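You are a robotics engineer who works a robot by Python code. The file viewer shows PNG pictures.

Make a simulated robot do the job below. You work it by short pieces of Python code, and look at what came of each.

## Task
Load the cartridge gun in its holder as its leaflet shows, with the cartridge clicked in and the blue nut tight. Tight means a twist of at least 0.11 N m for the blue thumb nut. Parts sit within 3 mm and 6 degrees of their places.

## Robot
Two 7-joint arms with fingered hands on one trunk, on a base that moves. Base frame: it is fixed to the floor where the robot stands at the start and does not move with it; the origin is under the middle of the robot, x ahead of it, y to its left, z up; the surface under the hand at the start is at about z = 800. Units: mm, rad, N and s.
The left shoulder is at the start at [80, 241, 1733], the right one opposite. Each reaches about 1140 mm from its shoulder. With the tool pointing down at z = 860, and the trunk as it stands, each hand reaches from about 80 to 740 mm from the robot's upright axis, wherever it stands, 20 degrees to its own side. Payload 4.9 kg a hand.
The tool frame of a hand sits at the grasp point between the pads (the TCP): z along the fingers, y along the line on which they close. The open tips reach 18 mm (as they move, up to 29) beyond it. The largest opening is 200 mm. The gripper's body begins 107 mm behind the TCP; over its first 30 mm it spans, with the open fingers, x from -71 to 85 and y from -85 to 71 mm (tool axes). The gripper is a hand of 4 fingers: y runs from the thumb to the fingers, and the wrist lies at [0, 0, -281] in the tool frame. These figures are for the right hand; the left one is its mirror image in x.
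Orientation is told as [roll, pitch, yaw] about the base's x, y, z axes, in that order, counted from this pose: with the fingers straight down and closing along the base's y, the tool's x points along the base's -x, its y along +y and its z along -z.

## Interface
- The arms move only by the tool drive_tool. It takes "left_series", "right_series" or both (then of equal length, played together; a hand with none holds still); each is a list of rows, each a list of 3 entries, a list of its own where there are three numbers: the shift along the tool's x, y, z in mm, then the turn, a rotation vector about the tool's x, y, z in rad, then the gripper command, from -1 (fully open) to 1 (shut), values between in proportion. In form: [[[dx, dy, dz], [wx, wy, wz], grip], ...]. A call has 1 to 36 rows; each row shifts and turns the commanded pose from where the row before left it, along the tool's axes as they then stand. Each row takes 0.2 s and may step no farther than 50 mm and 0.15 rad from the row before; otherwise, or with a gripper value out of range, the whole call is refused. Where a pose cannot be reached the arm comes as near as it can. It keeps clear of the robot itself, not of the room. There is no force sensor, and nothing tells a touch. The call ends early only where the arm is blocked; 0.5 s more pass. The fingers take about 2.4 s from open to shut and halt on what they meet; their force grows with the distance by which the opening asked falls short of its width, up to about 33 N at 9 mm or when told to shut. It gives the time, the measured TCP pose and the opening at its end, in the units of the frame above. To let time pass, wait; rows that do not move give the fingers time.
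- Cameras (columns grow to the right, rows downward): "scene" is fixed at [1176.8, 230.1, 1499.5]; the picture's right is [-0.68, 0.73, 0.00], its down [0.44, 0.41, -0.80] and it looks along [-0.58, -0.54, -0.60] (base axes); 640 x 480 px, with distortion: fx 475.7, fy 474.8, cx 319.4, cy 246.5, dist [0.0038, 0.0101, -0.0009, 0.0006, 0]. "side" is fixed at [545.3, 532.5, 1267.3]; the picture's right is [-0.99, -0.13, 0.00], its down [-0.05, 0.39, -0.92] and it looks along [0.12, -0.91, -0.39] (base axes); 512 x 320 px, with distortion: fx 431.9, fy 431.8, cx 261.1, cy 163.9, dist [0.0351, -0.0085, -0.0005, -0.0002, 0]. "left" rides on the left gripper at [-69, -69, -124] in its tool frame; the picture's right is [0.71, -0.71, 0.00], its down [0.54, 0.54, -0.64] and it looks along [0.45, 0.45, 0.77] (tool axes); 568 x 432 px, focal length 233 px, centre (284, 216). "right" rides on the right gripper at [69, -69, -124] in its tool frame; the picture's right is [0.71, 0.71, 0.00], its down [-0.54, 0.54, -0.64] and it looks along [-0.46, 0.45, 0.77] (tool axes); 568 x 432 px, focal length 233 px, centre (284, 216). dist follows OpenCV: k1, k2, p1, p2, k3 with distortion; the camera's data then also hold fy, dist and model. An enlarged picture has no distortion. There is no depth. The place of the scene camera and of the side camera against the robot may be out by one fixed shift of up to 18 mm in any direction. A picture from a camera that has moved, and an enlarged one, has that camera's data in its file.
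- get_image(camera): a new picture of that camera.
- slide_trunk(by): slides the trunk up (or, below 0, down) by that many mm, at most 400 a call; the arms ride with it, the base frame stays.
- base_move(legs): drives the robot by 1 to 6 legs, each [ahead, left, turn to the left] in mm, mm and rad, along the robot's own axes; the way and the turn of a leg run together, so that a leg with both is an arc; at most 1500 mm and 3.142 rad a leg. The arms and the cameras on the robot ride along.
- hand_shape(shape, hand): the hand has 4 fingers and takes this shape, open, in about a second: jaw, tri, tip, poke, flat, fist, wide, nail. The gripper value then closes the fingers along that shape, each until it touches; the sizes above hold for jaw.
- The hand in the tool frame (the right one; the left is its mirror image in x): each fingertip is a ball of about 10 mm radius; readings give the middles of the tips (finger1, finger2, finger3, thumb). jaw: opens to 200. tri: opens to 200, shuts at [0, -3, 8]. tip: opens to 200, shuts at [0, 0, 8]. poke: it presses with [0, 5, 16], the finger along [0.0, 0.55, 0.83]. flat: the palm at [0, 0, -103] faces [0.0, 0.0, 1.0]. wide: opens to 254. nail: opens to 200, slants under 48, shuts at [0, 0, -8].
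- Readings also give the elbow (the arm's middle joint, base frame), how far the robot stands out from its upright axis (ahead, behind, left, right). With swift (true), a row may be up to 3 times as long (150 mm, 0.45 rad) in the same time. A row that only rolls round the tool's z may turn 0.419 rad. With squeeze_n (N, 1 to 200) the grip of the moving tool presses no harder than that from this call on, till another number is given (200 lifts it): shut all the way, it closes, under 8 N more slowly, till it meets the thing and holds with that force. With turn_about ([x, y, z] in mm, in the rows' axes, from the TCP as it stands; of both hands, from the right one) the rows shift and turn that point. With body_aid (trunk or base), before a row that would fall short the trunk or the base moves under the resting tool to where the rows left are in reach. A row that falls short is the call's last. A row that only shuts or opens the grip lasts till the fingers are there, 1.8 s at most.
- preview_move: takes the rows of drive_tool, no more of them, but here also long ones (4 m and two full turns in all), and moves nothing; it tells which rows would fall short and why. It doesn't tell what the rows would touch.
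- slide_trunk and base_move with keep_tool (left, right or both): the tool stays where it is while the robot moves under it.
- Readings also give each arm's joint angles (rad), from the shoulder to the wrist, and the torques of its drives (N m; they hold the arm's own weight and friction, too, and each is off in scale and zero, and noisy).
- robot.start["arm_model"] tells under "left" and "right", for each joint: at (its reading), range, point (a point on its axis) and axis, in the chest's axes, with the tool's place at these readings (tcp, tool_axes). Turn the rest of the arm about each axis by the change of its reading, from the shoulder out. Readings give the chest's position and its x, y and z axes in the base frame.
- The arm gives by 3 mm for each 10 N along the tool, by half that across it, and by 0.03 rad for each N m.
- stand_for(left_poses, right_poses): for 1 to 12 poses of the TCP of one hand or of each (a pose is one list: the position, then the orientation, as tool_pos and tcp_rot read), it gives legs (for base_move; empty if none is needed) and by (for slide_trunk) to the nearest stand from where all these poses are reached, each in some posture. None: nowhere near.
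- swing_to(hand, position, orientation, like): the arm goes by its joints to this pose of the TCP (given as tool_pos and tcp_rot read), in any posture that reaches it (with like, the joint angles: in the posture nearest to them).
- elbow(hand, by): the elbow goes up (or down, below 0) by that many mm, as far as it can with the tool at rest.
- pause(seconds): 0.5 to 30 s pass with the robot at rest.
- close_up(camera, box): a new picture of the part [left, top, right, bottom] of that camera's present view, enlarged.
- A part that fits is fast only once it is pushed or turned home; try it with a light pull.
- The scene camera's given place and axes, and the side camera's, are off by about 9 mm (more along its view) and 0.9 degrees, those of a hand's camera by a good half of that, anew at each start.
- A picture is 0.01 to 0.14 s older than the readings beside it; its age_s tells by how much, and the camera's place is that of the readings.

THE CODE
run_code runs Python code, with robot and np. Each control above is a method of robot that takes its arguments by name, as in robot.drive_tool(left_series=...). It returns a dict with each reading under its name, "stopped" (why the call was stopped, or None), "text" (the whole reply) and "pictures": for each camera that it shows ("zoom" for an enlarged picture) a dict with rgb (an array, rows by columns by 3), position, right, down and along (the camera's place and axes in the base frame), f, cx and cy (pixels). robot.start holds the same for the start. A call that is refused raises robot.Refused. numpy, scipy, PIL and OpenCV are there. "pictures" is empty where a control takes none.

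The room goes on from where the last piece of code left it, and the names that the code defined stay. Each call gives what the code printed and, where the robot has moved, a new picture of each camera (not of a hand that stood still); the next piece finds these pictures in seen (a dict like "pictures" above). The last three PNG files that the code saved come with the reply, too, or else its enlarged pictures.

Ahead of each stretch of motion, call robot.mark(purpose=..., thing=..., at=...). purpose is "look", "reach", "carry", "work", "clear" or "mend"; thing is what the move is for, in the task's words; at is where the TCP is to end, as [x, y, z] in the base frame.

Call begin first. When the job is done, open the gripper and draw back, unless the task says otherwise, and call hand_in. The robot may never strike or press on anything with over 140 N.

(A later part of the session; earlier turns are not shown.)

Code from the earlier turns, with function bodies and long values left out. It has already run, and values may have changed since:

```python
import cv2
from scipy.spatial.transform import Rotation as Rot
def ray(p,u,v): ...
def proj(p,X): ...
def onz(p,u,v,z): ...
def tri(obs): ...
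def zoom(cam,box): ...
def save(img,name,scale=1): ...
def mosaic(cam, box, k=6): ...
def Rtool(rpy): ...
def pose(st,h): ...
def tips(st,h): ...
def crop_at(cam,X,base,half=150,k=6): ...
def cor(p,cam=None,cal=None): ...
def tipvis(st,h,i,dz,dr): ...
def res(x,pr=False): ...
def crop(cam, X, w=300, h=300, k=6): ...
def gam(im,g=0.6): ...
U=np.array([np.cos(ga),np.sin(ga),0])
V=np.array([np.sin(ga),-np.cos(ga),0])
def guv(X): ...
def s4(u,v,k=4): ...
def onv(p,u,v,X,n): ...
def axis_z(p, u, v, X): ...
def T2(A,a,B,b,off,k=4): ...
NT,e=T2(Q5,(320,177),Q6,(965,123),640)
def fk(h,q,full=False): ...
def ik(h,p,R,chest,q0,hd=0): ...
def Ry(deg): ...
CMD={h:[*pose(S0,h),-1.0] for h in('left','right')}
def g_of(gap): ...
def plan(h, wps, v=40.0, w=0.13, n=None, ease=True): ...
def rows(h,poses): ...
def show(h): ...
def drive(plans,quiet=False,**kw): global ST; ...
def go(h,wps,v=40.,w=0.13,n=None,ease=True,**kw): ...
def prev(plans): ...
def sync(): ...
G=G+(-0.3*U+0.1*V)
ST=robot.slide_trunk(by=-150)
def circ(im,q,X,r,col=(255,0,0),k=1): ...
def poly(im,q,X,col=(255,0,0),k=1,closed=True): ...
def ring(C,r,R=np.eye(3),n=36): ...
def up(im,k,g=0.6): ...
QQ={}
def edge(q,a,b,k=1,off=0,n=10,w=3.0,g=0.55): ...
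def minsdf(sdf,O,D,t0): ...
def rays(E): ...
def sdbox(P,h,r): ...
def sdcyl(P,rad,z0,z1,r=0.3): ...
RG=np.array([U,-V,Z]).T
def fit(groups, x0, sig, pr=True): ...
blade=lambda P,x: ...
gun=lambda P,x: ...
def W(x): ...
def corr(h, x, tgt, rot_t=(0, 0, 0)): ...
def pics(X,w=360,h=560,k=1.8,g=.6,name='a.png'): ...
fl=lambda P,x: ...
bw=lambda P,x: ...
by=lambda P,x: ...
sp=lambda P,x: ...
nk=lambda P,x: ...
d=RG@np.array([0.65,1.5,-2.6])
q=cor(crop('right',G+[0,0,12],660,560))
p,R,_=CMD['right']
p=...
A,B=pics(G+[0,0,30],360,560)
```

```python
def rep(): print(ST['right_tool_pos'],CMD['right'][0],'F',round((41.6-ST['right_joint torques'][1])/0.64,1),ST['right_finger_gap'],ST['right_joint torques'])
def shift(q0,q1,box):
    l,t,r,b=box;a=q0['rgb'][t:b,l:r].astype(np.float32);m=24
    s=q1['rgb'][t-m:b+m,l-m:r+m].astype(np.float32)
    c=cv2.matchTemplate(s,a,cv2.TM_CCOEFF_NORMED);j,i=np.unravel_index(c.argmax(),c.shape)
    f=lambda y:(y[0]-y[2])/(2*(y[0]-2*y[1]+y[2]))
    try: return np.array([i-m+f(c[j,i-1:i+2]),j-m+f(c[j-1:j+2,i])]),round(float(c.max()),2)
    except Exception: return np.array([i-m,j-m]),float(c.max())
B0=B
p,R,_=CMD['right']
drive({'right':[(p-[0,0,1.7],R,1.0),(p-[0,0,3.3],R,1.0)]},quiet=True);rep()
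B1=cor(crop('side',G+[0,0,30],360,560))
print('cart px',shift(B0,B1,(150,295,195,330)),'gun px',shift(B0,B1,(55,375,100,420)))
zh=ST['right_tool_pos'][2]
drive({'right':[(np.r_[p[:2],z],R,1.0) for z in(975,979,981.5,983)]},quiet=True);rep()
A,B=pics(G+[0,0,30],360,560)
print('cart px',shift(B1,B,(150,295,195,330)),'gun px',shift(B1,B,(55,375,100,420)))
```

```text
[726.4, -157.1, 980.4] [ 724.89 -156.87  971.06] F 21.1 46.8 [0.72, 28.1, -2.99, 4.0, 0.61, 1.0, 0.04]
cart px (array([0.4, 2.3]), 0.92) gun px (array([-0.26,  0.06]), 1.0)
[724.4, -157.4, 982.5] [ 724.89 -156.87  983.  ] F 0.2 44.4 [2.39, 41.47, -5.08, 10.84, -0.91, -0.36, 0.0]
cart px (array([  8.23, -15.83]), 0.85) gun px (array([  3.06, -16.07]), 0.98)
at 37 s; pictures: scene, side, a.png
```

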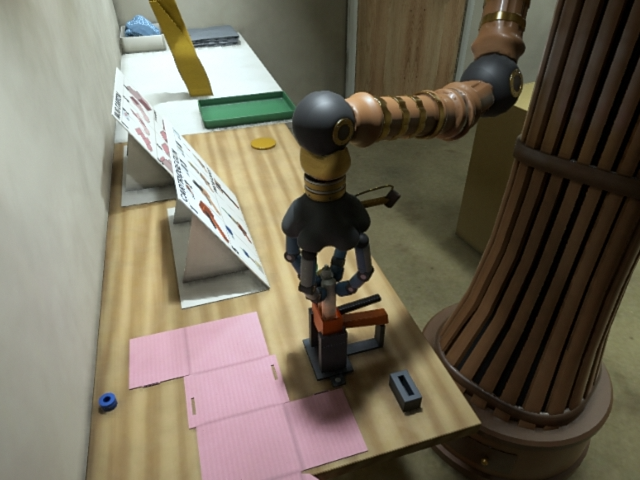

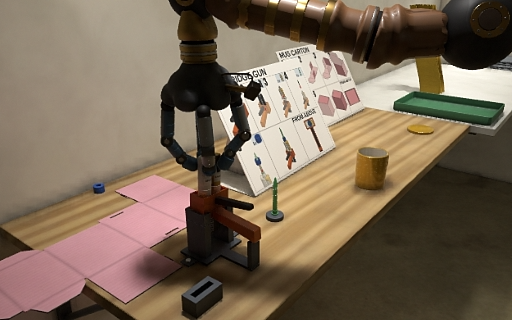

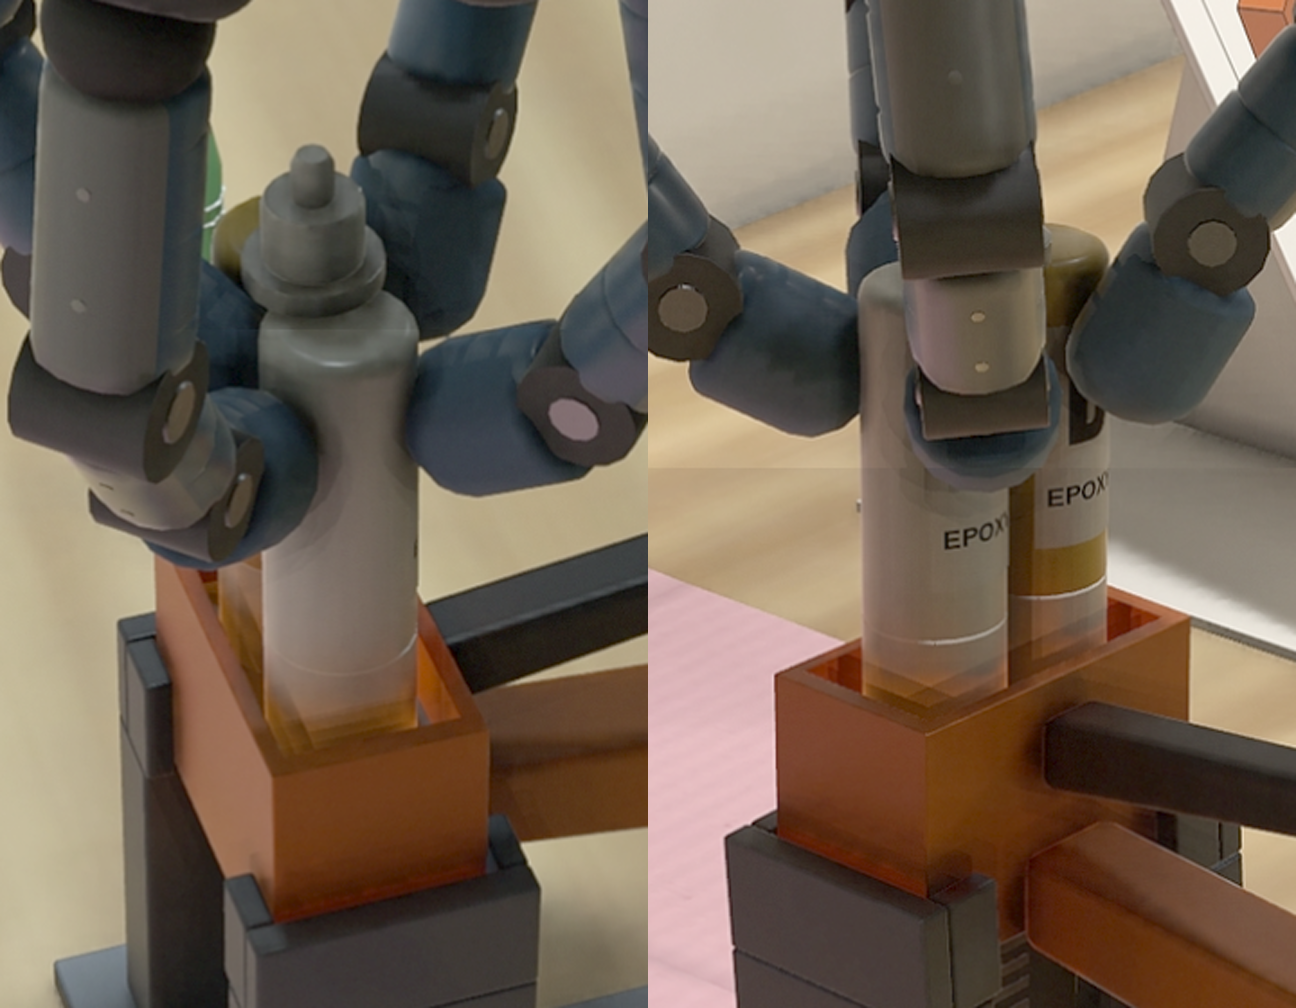

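```python
p,R,_=CMD['right']
drive({'right':[(np.r_[p[:2],z],R,1.0) for z in(981,978.5,976.5,975.5)]},quiet=True);rep()
B2=cor(crop('side',G+[0,0,30],360,560))
print('cart px',shift(B1,B2,(150,295,195,330)),'gun px',shift(B1,B2,(55,375,100,420)))
robot.mark(purpose='clear',thing='cartridge',at=[float(p[0]),float(p[1]),980.])
drive({'right':[(np.r_[p[:2],976.5],R,g_of(56)),(np.r_[p[:2],978],R,g_of(56)),(np.r_[p[:2],980],R,g_of(56))]})
A,B=pics(G+[0,0,30],360,560)
print('cart px',shift(B1,B,(150,295,195,330)),'gun px',shift(B1,B,(55,375,100,420)))
```

```text
[726.6, -154.9, 979.4] [ 724.89 -156.87  975.5 ] F 15.8 44.2 [3.43, 31.49, -3.67, 7.7, -1.44, -0.88, 0.02]
cart px (array([ 4.36, -7.21]), 0.88) gun px (array([ 1.92, -7.24]), 0.99)
right pos [ 724.2 -158.8  981.1] rpy deg [ -1.15   0.74 -73.17] err [-0.69 -1.93  1.1 ] [-0.32 -0.02 -0.08] gap 55.4
  tips [[28.0, -3.7, 2.9], [-3.2, 28.1, 4.2], [-23.4, 4.9, 1.8], [-0.1, -34.6, 5.7]] 
  q [-0.553, 0.553, 0.681, 1.335, -0.339, -1.791, -0.414] tau [1.43, 40.14, -5.39, 9.43, -0.06, -0.64, 0.01] stopped None t 39.6
cart px (array([ 2.99, -4.63]), 0.93) gun px (array([ 1.28, -4.97]), 0.99)
at 40 s; pictures: scene, right, side, a.png
```

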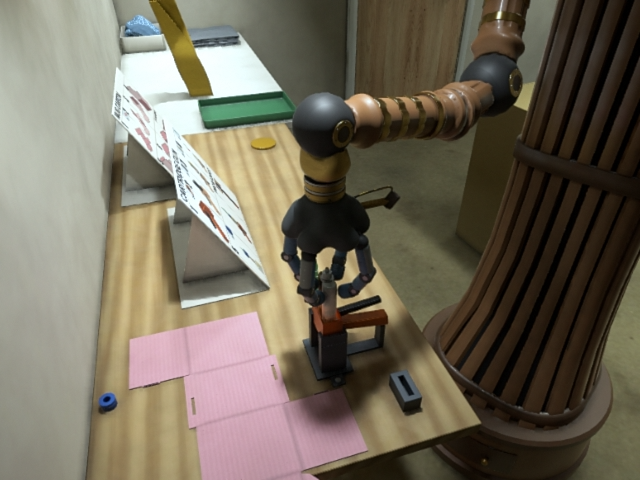

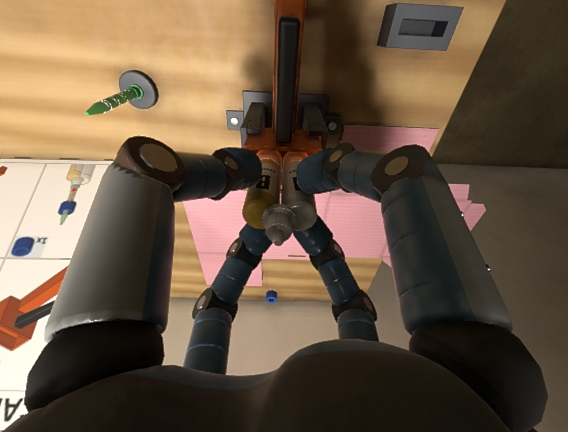

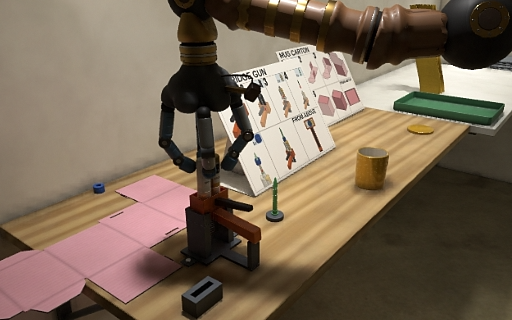

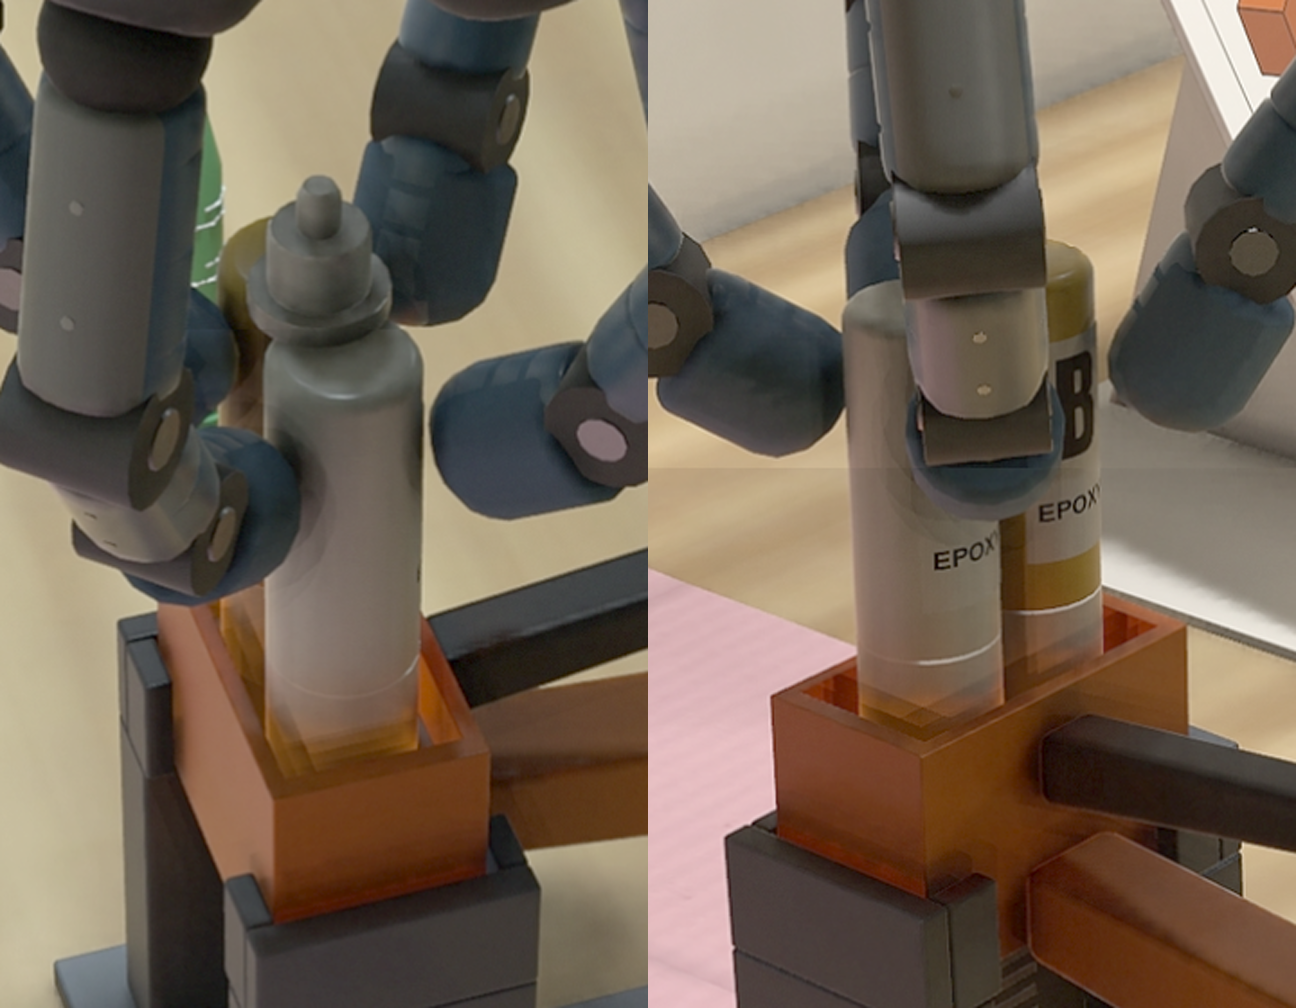

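```python
p,R,_=CMD['right']
drive({'right':[(p,R,g_of(76))]})
A,B=pics(G+[0,0,30],360,560)
print('cart px',shift(B1,B,(150,295,195,330)),'gun px',shift(B1,B,(55,375,100,420)))
```

```text
right pos [ 724.1 -158.3  981.1] rpy deg [ -1.03   0.86 -73.22] err [-0.79 -1.43  1.1 ] [-0.18 -0.09 -0.14] gap 75.6
  tips [[46.6, 0.3, 8.6], [-0.2, 46.2, 7.7], [-48.3, -0.5, 7.4], [0.5, -47.9, 8.2]] 
  q [-0.553, 0.553, 0.681, 1.333, -0.339, -1.791, -0.414] tau [0.85, 40.9, -5.08, 10.16, 0.11, -0.09, 0.01] stopped None t 40.6
cart px (array([ 1.29, 15.32]), 0.4) gun px (array([ 0.54, -1.95]), 0.99)
at 41 s; pictures: scene, right, side, a.png
```

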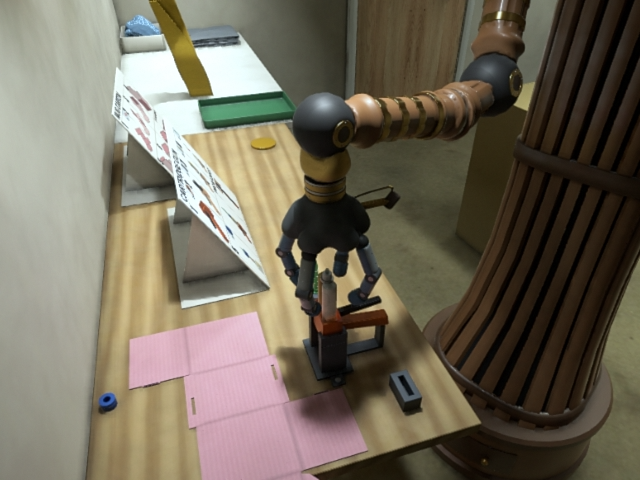

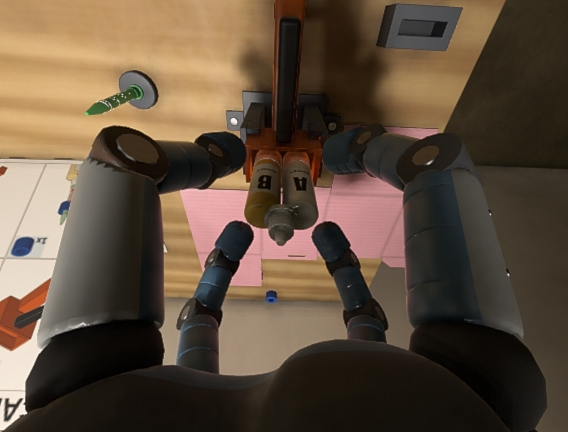

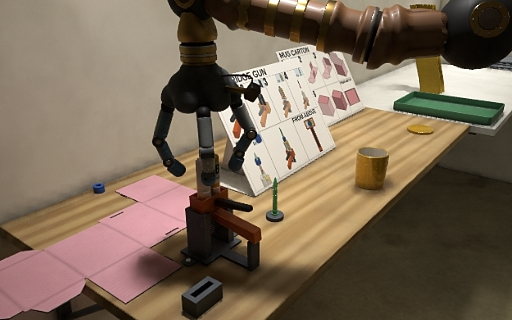

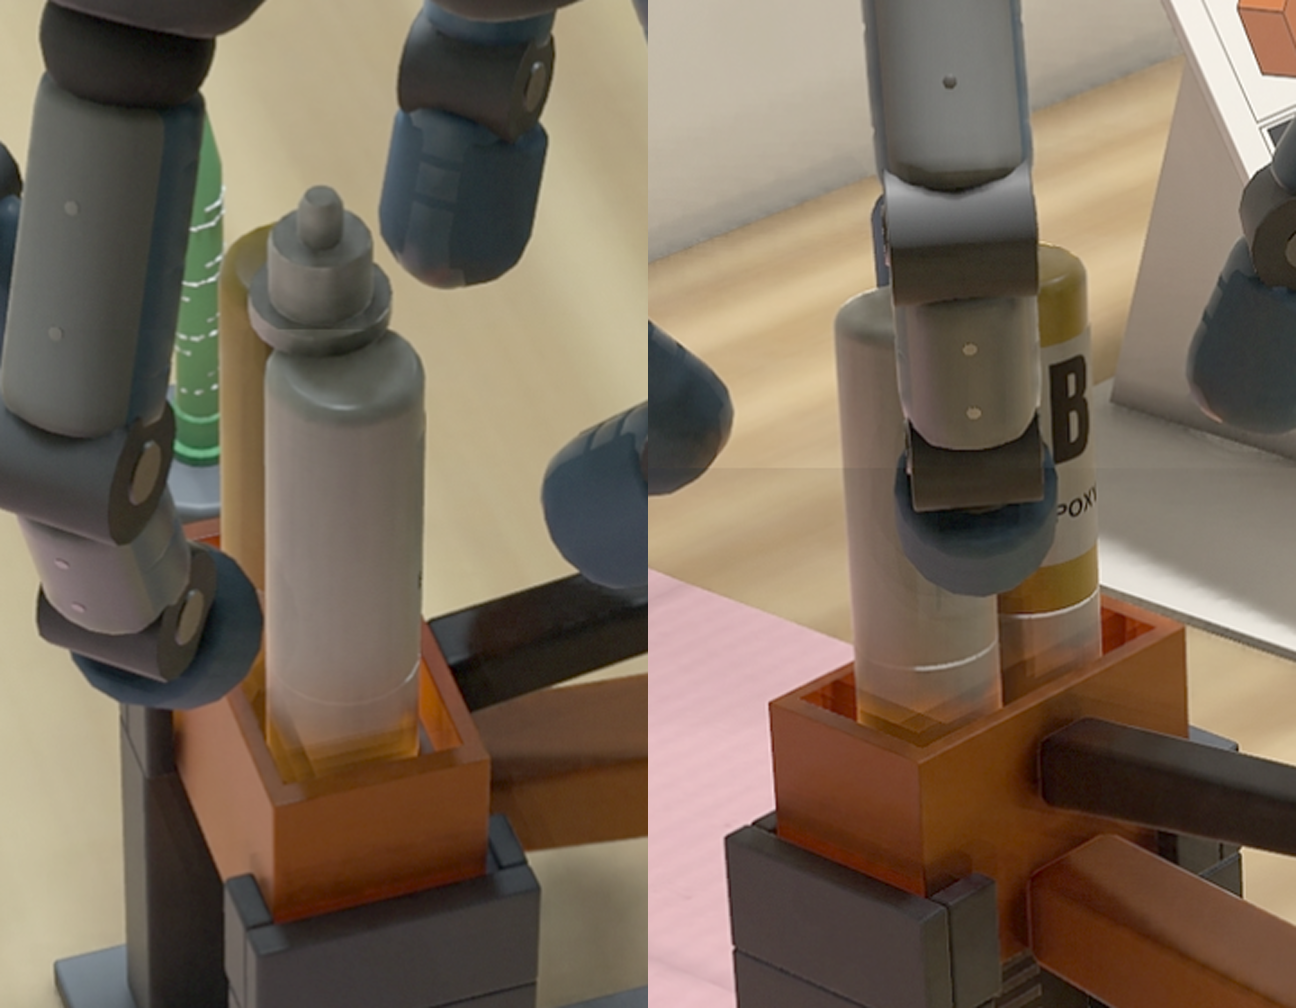

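```python
NZ=np.array([611.4,-289.5,810.])
c=CMD['right'][0].copy()
robot.mark(purpose='reach',thing='nozzle',at=[611.4,-289.5,896])
pl=plan('right',[(c+[0,0,30]-4*U,None,None),(c+[0,0,58]-35*U,None,None),(c+[0,0,50]-105*U-12*V,Ry(-88),g_of(66)),(NZ+[3,5,150],Ry(-105),g_of(42)),(NZ+[0.6,0.5,86],Ry(-107),g_of(36))],v=38)
print(np.array([guv(p[0]) for p in pl]))
drive({'right':pl})
ims=[]
for cam in['scene','side']:
    q=cor(crop(cam,NZ+[0,0,60],400,420));QQ[cam]=q;im=up(q['rgb'],1.7,.6)
    for X in tips(ST,'right'): circ(im,q,X,10,k=1.7)
    ims.append(im)
save(np.hstack(ims),'a.png')
q=cor(crop('right',NZ+[0,0,70],800,760));QQ['right']=q;im=up(q['rgb'],1.2,.8)
for X in tips(ST,'right'): circ(im,q,X,10,k=1.2)
poly(im,q,ring(NZ+[0,0,71],4.7),k=1.2);poly(im,q,ring(NZ+[0,0,2.6],7.5),k=1.2)
save(im,'b.png')
```

```text
[[   0.27    2.05  996.27]
 [  -9.23    2.2  1022.02]
 [ -38.26    1.69 1037.94]
 [ -70.19   -2.86 1035.57]
 [-101.01   -9.34 1030.57]
 [-128.19  -17.21 1016.08]
 [-152.84  -25.49  987.83]
 [-164.95  -28.8   957.07]
 [-168.26  -28.69  928.25]
 [-169.44  -28.62  907.04]
 [-169.6   -28.61  896.  ]]
right pos [ 610.5 -288.4  896.2] rpy deg [   0.11   -0.06 -107.03] err [-1.5  0.6  0.2] [-0.09 -0.09 -0.03] gap 36.2
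  tips [[20.3, 0.7, 4.5], [-0.1, 20.1, 5.0], [-20.4, -0.8, 5.1], [0.0, -24.0, 6.4]] 
  q [-0.663, 0.257, 0.932, 1.569, -0.206, -1.717, 0.014] tau [0.68, 23.65, -3.67, 10.72, 0.24, 0.07, 0.02] stopped None t 43.3
at 43 s; pictures: scene, right, side, a.png, b.png
```

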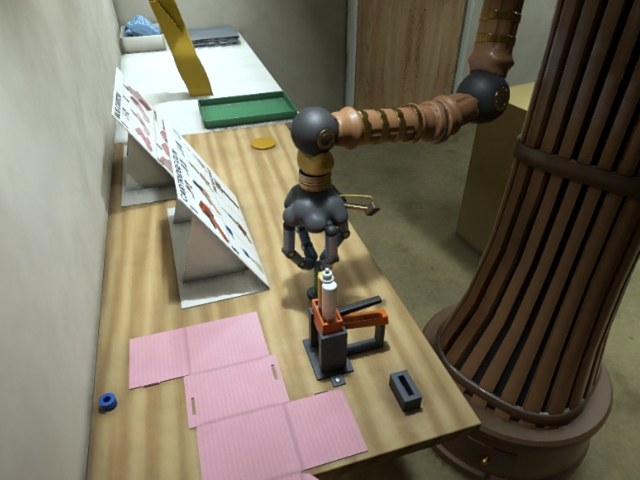

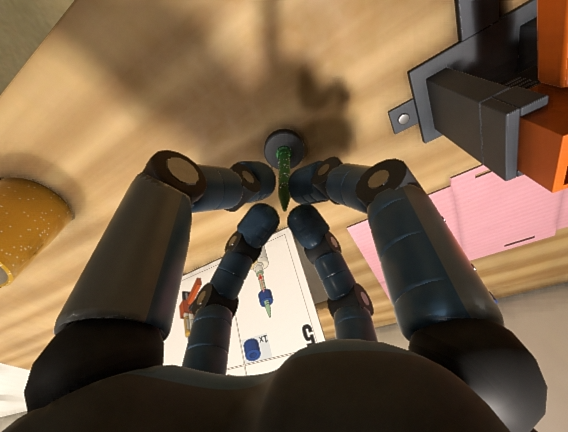

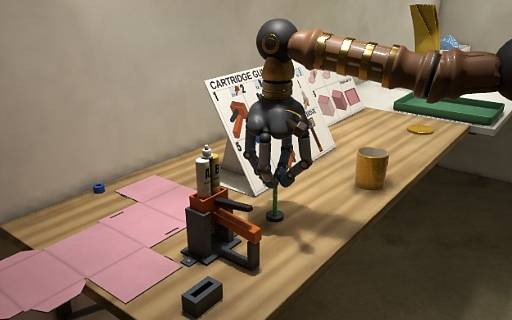

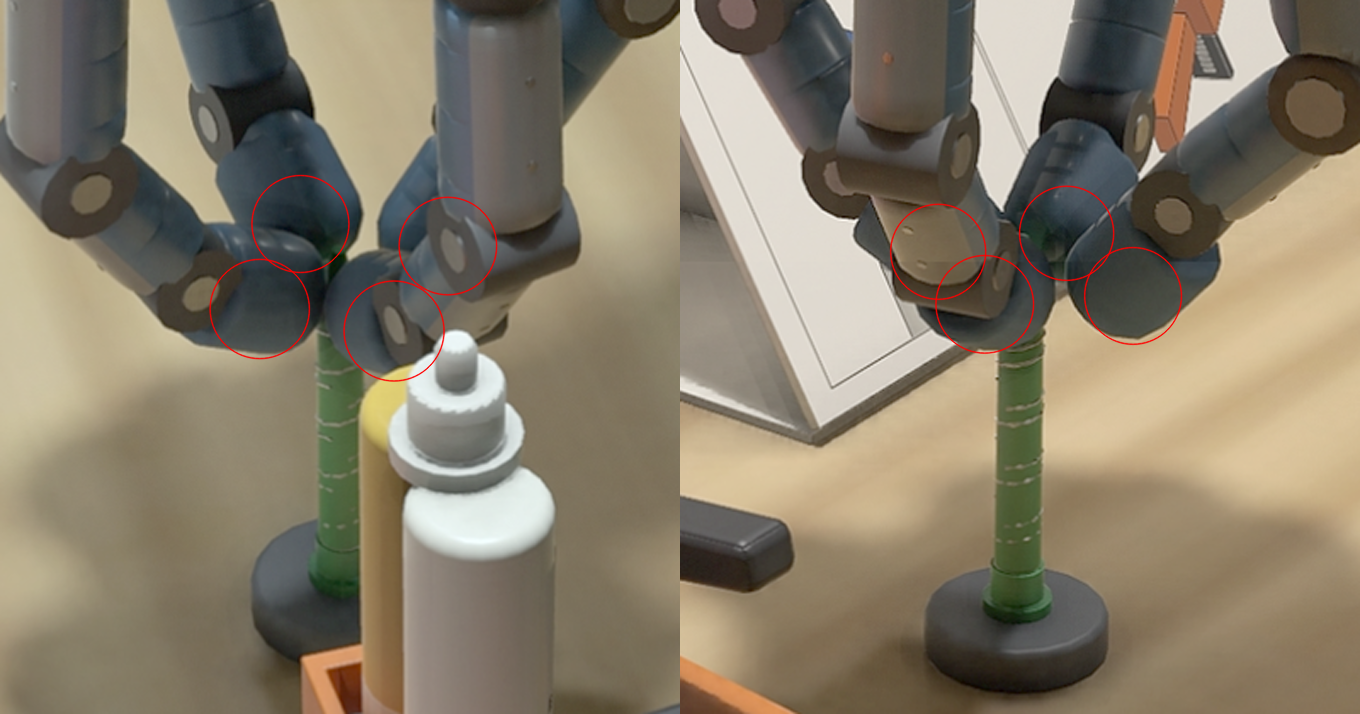

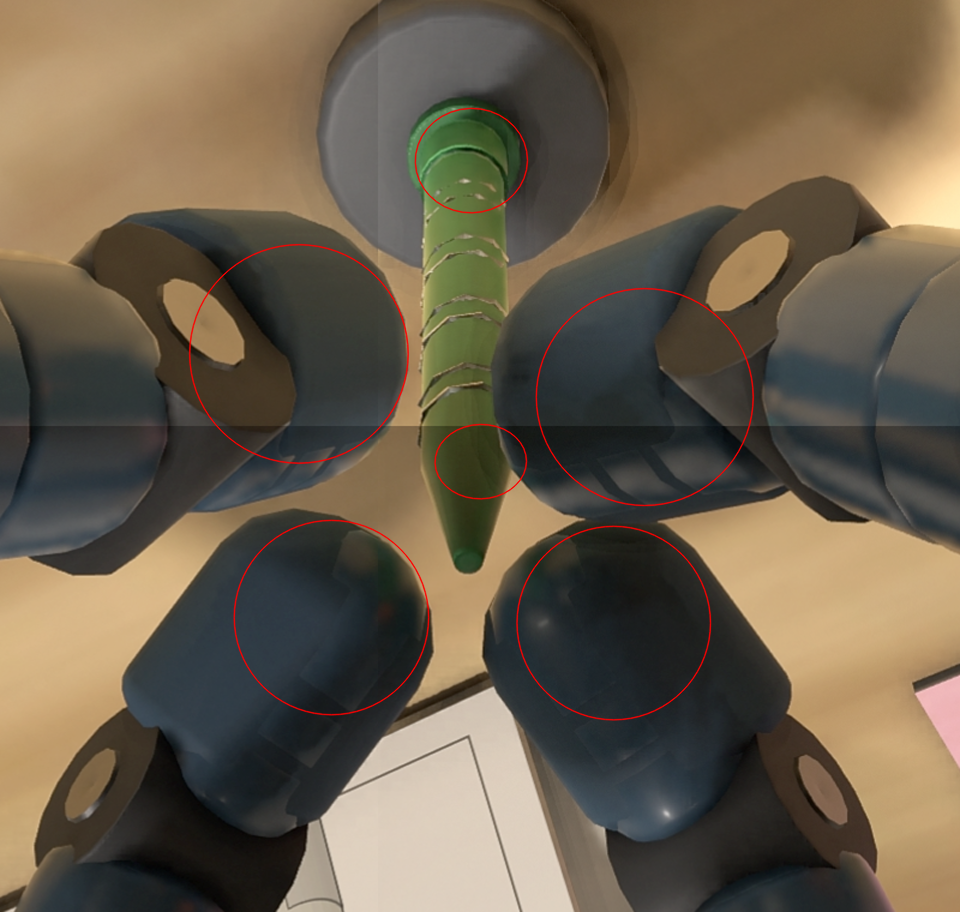

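```python
robot.mark(purpose='reach',thing='nozzle',at=[611.4,-289.5,866])
c,R,g=CMD['right']
pl=plan('right',[([c[0]+1.1,c[1]-0.8,866],None,None)],n=3)
pl.append((pl[-1][0],pl[-1][1],1.0))
drive({'right':pl},squeeze_n=10)
ims=[]
for cam in['scene','side']:
    q=cor(crop(cam,NZ+[0,0,50],400,420));QQ[cam]=q;im=up(q['rgb'],1.7,.6)
    circ(im,q,NT,1.5,k=1.7)
    ims.append(im)
save(np.hstack(ims),'a.png')
q=cor(crop('right',NZ+[0,0,55],800,760));QQ['right']=q;im=up(q['rgb'],1.2,.7)
save(im,'b.png')
```

```text
right pos [ 612.8 -291.4  867.5] rpy deg [   0.23   -0.06 -107.03] err [-0.3 -1.6  1.5] [-0.12 -0.2  -0.03] gap 4.6
  tips [[11.7, -0.1, 7.6], [-1.2, 13.5, 8.4], [-13.1, -0.5, 8.3], [0.4, -11.4, 8.3]] 
  q [-0.649, 0.253, 0.929, 1.497, -0.201, -1.646, 0.017] tau [0.56, 24.63, -3.53, 10.88, 0.33, -0.01, 0.01] stopped None t 46.0
at 46 s; pictures: scene, right, side, a.png, b.png
```

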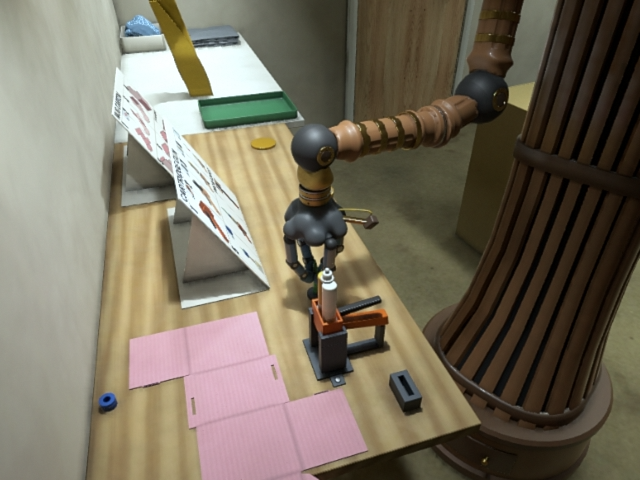

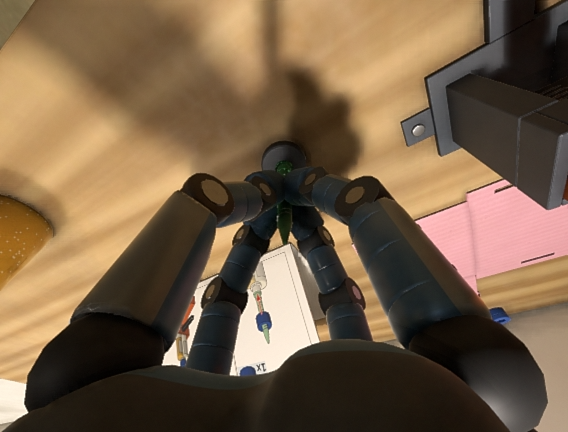

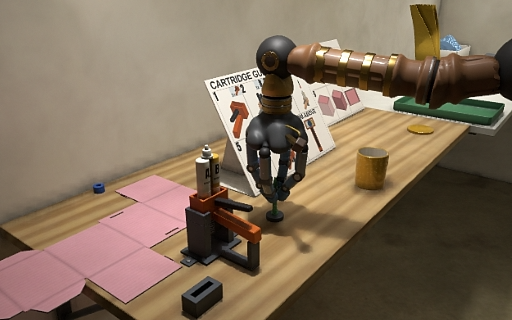

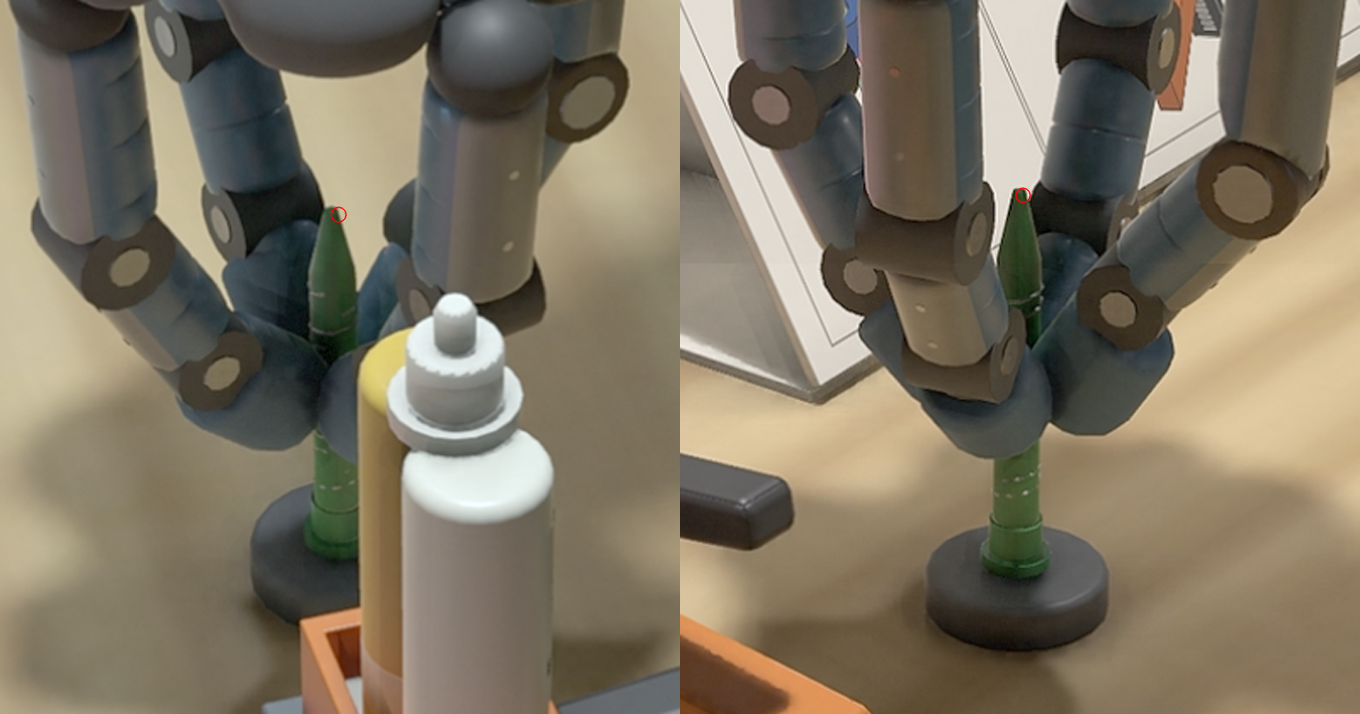

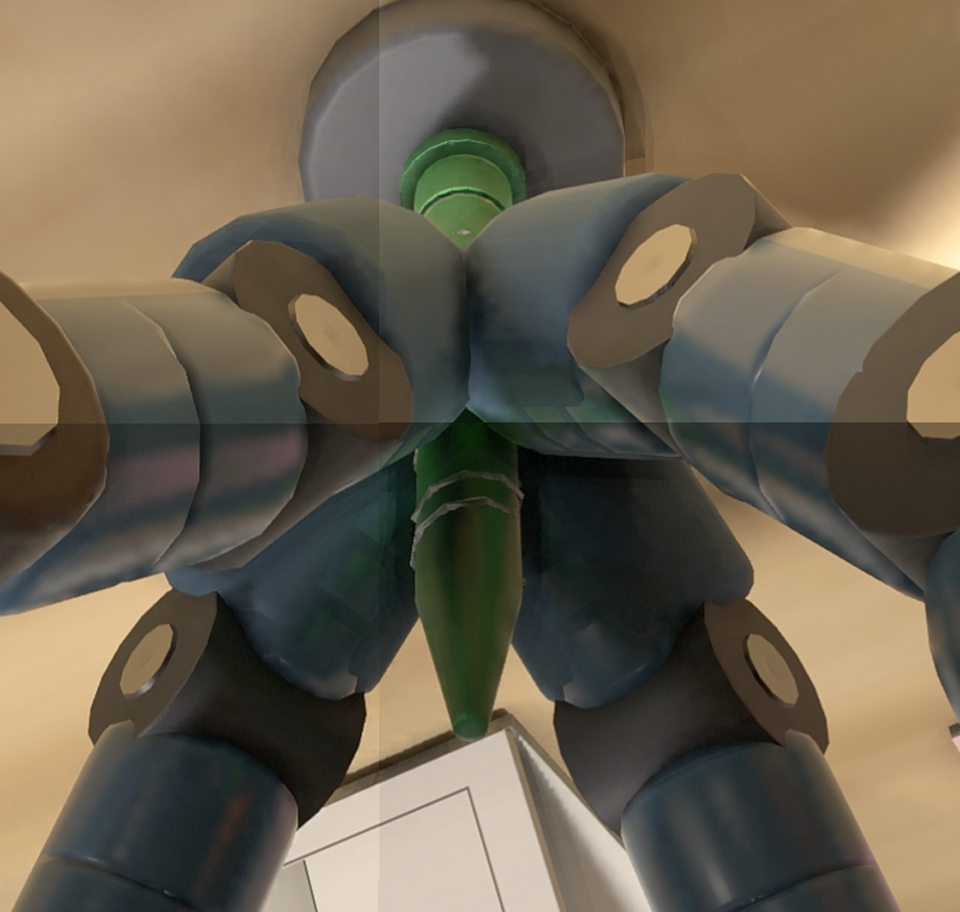

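```python
A,B=pics(G+[0,0,45],300,520,k=2.2,g=.75)
```

```text
at 46 s; pictures: a.png
```

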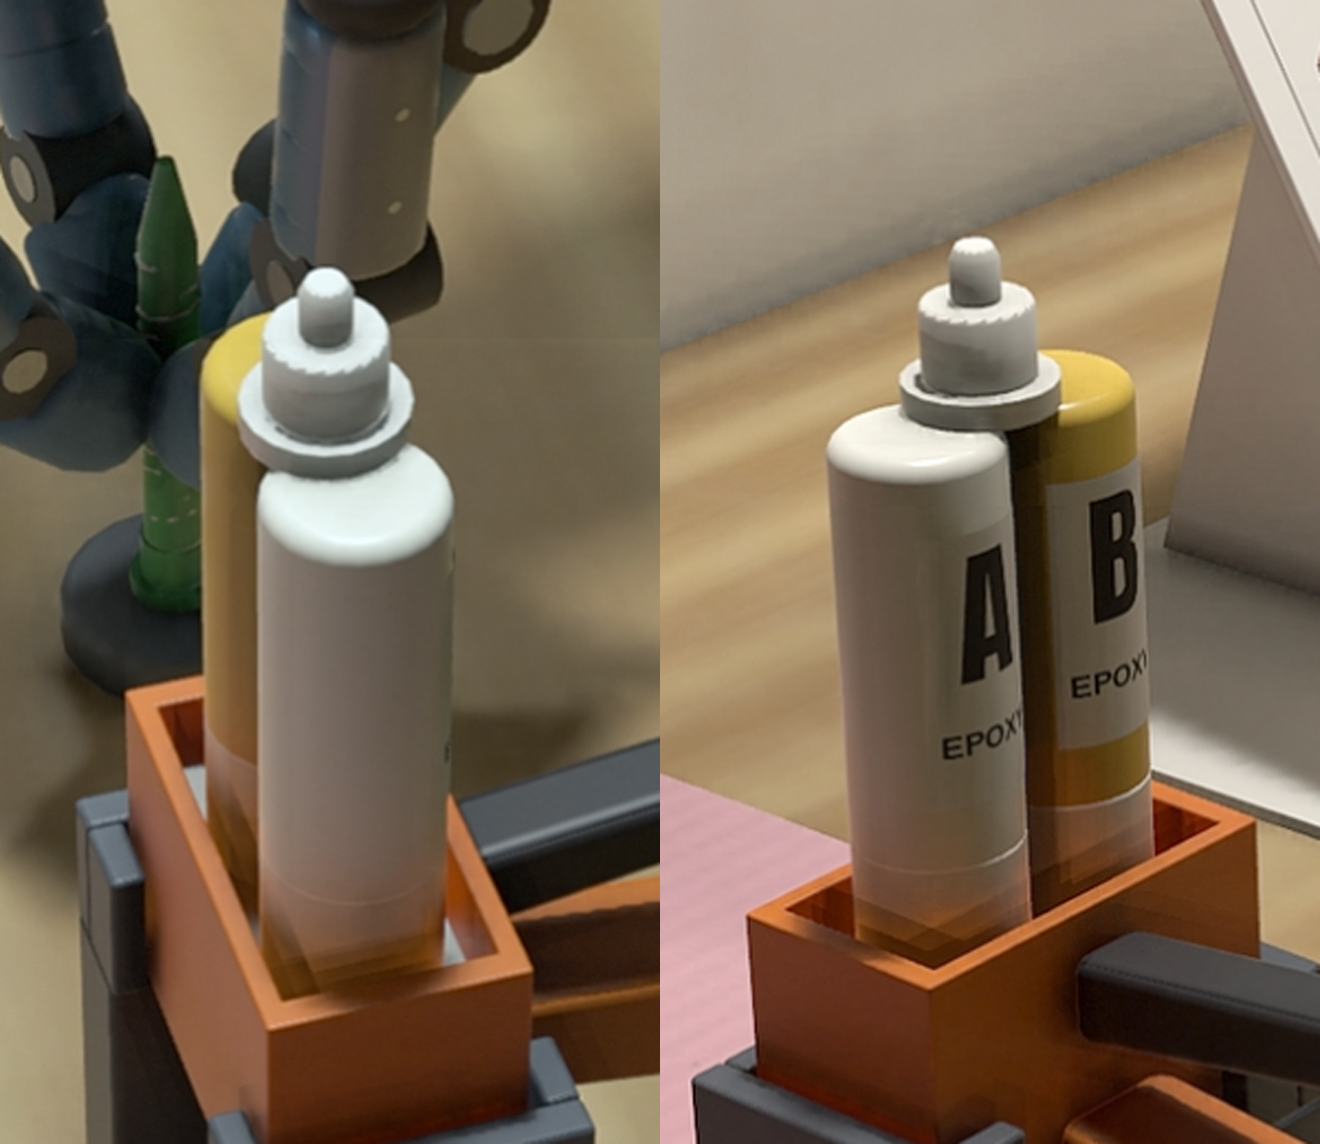

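```python
k=2.2;o=660
Ew=edge(A,(454,510),(447,800),k)+edge(A,(257,520),(258,680),k)+edge(B,(828,470),(850,835),k,o)
Ey=edge(B,(1138,410),(1152,760),k,o)+edge(A,(201,380),(203,660),k)+edge(B,(1050,349),(1080,350),k,o,n=3)
En=edge(A,(263,345),(263,360),k,n=3)+edge(A,(390,345),(390,360),k,n=3)+edge(B,(918,308),(919,350),k,o,n=4)+edge(B,(1036,305),(1037,345),k,o,n=4)
Es=edge(A,(298,295),(298,301),k,n=2)+edge(A,(353,293),(353,300),k,n=2)+edge(A,(322,267),(330,267),k,n=2)+edge(B,(949,262),(949,278),k,o,n=3)+edge(B,(1001,262),(1001,278),k,o,n=3)+edge(B,(968,237),(980,237),k,o,n=3)
xc=fit([(bw,Ew),(by,Ey),(nk,En),(sp,Es)],[0,0,904.2,0,0,0.5,56.2,28,12.1],[9,9,9,5,5,3,.2,.2,.2])
def along(x,h): return W(x)+RG@Rot.from_rotvec(np.radians(x[3:6])).as_matrix()@[0,0,h]
SPG=along(xc,109.6);print('spigot',SPG,guv(SPG))
X,e=T2(A,(326,282),B,(974,244),o,k);print(X,guv(X),e)
for nm,a,b in [('C',(533,972),(931,991)),('D',(269,1031),(748,915))]:
    X,e=T2(A,a,B,b,o,k);print(nm,guv(X),e)
c,R,_=CMD['right'];c=c.copy()
tgt=np.array([SPG[0]+0.8,SPG[1]+0.5,1080.])
robot.mark(purpose='carry',thing='nozzle',at=[float(x) for x in tgt])
first=[(c+[0,0,dz],R,1.0) for dz in(3,9,20)]
sv=list(CMD['right']);CMD['right']=list(first[-1])
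pl=first+plan('right',[(c+[0,0,70],None,None),(c+(tgt-c)*[.2,.2,0]+[0,0,175],None,None),(c+(tgt-c)*[.65,.65,0]+[0,0,222],None,None),(tgt,None,None)],v=38)
CMD['right']=sv
print(np.array([guv(p[0]) for p in pl]));prev({'right':pl})
drive({'right':pl})
A,B=pics(SPG+[0,0,40],300,560,k=2.2,g=.65)
```

```text
fit [ -0.7   -0.5  903.85   0.13   0.13   0.16  56.2   28.    12.22] rms mm 0.279 sd [0.16 0.11 0.13 0.08 0.12 0.16 0.2  0.2  0.03]
spigot [ 722.8  -157.88 1013.45] [  -0.46    0.76 1013.45]
[ 722.66 -157.74 1013.33] [  -0.41    0.57 1013.33] [0. 0.]
C [ 32.12 -17.26 919.61] [0.04 0.04]
D [ 32.    18.36 919.76] [0.04 0.04]
[[-169.73  -27.25  869.  ]
 [-169.73  -27.25  875.  ]
 [-169.73  -27.25  886.  ]
 [-169.73  -27.25  901.62]
 [-169.73  -27.25  930.7 ]
 [-166.53  -26.72  965.48]
 [-156.17  -24.98 1000.78]
 [-141.66  -22.56 1031.56]
 [-122.82  -19.41 1055.82]
 [ -92.92  -14.41 1077.84]
 [ -59.94   -8.89 1087.99]
 [ -30.74   -4.01 1087.03]
 [ -10.17   -0.57 1083.4 ]
 [   0.37    1.19 1080.  ]]
every row is in reach
right fingertips at the last pose, as now bent (base frame): [[727.0, -146.0, 1073.0], [735.0, -162.0, 1073.0], [719.0, -170.0, 1073.0], [712.0, -154.0, 1073.0]]
right pos [ 722.2 -156.6 1080.8] rpy deg [  -0.17   -0.34 -107.03] err [-1.4   0.78  0.8 ] [-0.28  0.26 -0.03] gap 4.6
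  tips [[11.7, -0.1, 7.6], [0.4, 13.2, 7.6], [-12.1, 0.4, 7.9], [0.4, -11.4, 8.3]] 
  q [-0.714, 0.688, 0.911, 1.513, -0.567, -1.922, 0.012] tau [0.49, 39.9, -7.17, 8.81, 0.26, 0.1, -0.01] stopped None t 49.2
at 49 s; pictures: scene, right, side, a.png
```

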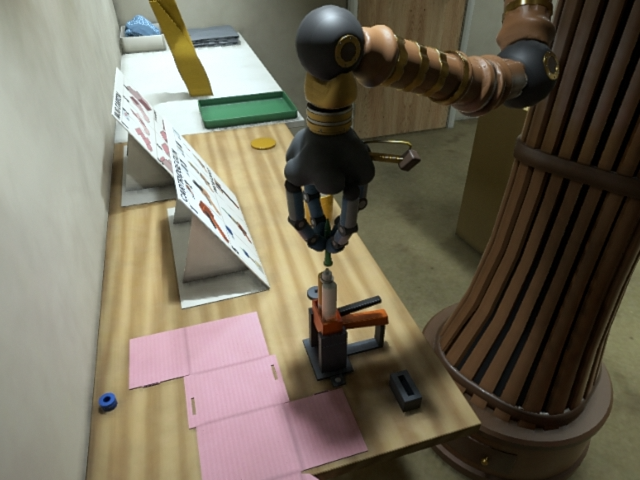

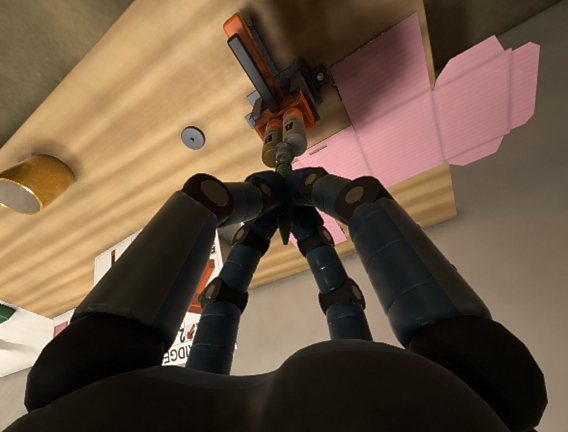

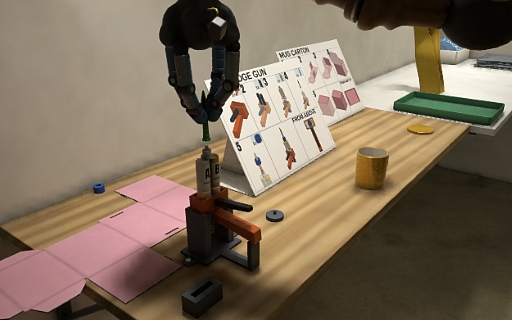

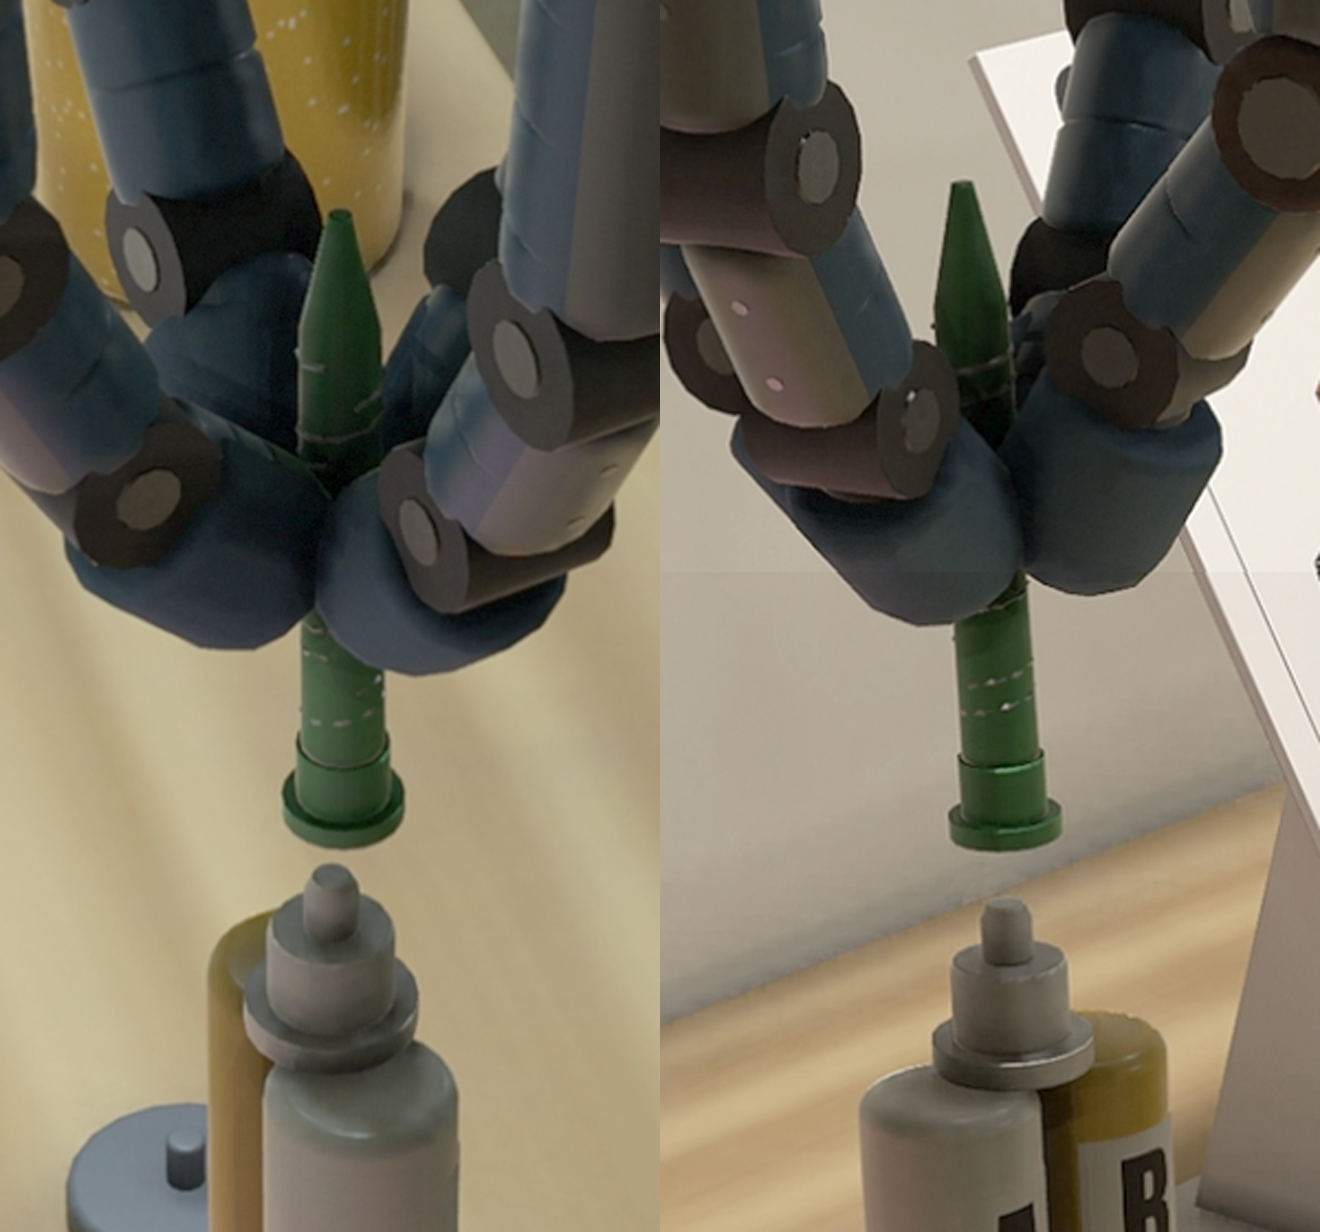

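```python
nzf=lambda P,x: sdcyl(P,x[6],0,2.5,0.1)
nzs=lambda P,x: sdcyl(P,x[7],10,72,0.1)
def nzc(P,x):
    r=np.hypot(P[:,0],P[:,1]);return np.maximum((r-(4.75-(P[:,2]-71)*(3.3/17)))*0.98,np.maximum(P[:,2]-88,60-P[:,2]))
Ef=edge(A,(282,802),(283,812),k,n=2)+edge(A,(405,800),(404,812),k,n=2)+edge(A,(335,848),(352,848),k,n=3)+edge(B,(948,818),(949,828),k,o,n=2)+edge(B,(1061,812),(1062,824),k,o,n=2)+edge(B,(995,851),(1015,851),k,o,n=3)
Esn=edge(A,(301,665),(302,725),k,n=5)+edge(A,(385,690),(385,725),k,n=4)+edge(B,(956,650),(962,745),k,o,n=6)+edge(B,(1029,610),(1039,740),k,o,n=6)
Ec=edge(B,(948,200),(938,280),k,o,n=5)+edge(B,(977,200),(998,275),k,o,n=5)+edge(B,(957,181),(966,181),k,o,n=2)+edge(A,(353,225),(364,265),k,n=4)+edge(A,(336,209),(344,209),k,n=2)
xn=fit([(nzf,Ef),(nzs,Esn),(nzc,Ec)],[0,0,1023,0,0,0,7.5,4.75],[9,9,9,5,5,.01,.3,.3])
print(T2(A,(340,215),B,(962,183),o,k),along(xn,88))
En=edge(A,(267,940),(267,960),k,n=3)+edge(A,(394,940),(394,960),k,n=3)+edge(B,(951,970),(953,1010),k,o,n=4)+edge(B,(1068,965),(1070,1005),k,o,n=4)
Es=edge(A,(304,890),(304,897),k,n=2)+edge(A,(358,890),(358,897),k,n=2)+edge(A,(327,863),(335,863),k,n=2)+edge(B,(981,922),(981,938),k,o,n=3)+edge(B,(1033,922),(1033,938),k,o,n=3)+edge(B,(1000,898),(1012,898),k,o,n=3)
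xs=fit([(nk,En),(sp,Es)],[-.5,-.5,903.9,0,0,0],[9,9,9,.01,.01,.01])
```

```text
fit [   0.31    0.74 1023.76    0.84    0.59   -0.      7.34    4.97] rms mm 0.09 sd [0.07 0.05 0.07 0.07 0.09 0.01 0.06 0.04]
(array([ 723.34, -156.07, 1111.74]), array([0.01, 0.01])) [ 723.47 -156.32 1111.75]
fit [ -0.34  -0.66 904.01  -0.    -0.     0.  ] rms mm 0.276 sd [0.07 0.06 0.17 0.01 0.01 0.01]
at 49 s; pictures: none, as the robot has not moved
```

```python
p,R=corr('right',xn,[-0.4,-0.62,1016.0],(0.1,0.1,0))
c=CMD['right'][0]
drive({'right':[(np.r_[p[:2],c[2]-3],R,1.0),(np.r_[p[:2],c[2]-6],R,1.0),(p,R,1.0)]})
A,B=pics(SPG+[0,0,5],200,260,k=3.3,g=.65)
```

```text
right pos [ 722.5 -159.1 1072.4] rpy deg [   0.92    0.29 -107.09] err [-1.04 -0.37  0.14] [-0.05 -0.08 -0.09] gap 4.6
  tips [[11.7, -0.1, 7.6], [0.4, 13.2, 7.6], [-12.1, 0.4, 7.9], [0.4, -11.4, 8.3]] 
  q [-0.723, 0.668, 0.92, 1.525, -0.545, -1.899, 0.016] tau [1.52, 41.44, -7.61, 8.91, 0.09, 0.14, 0.07] stopped None t 50.3
at 50 s; pictures: scene, right, side, a.png
```

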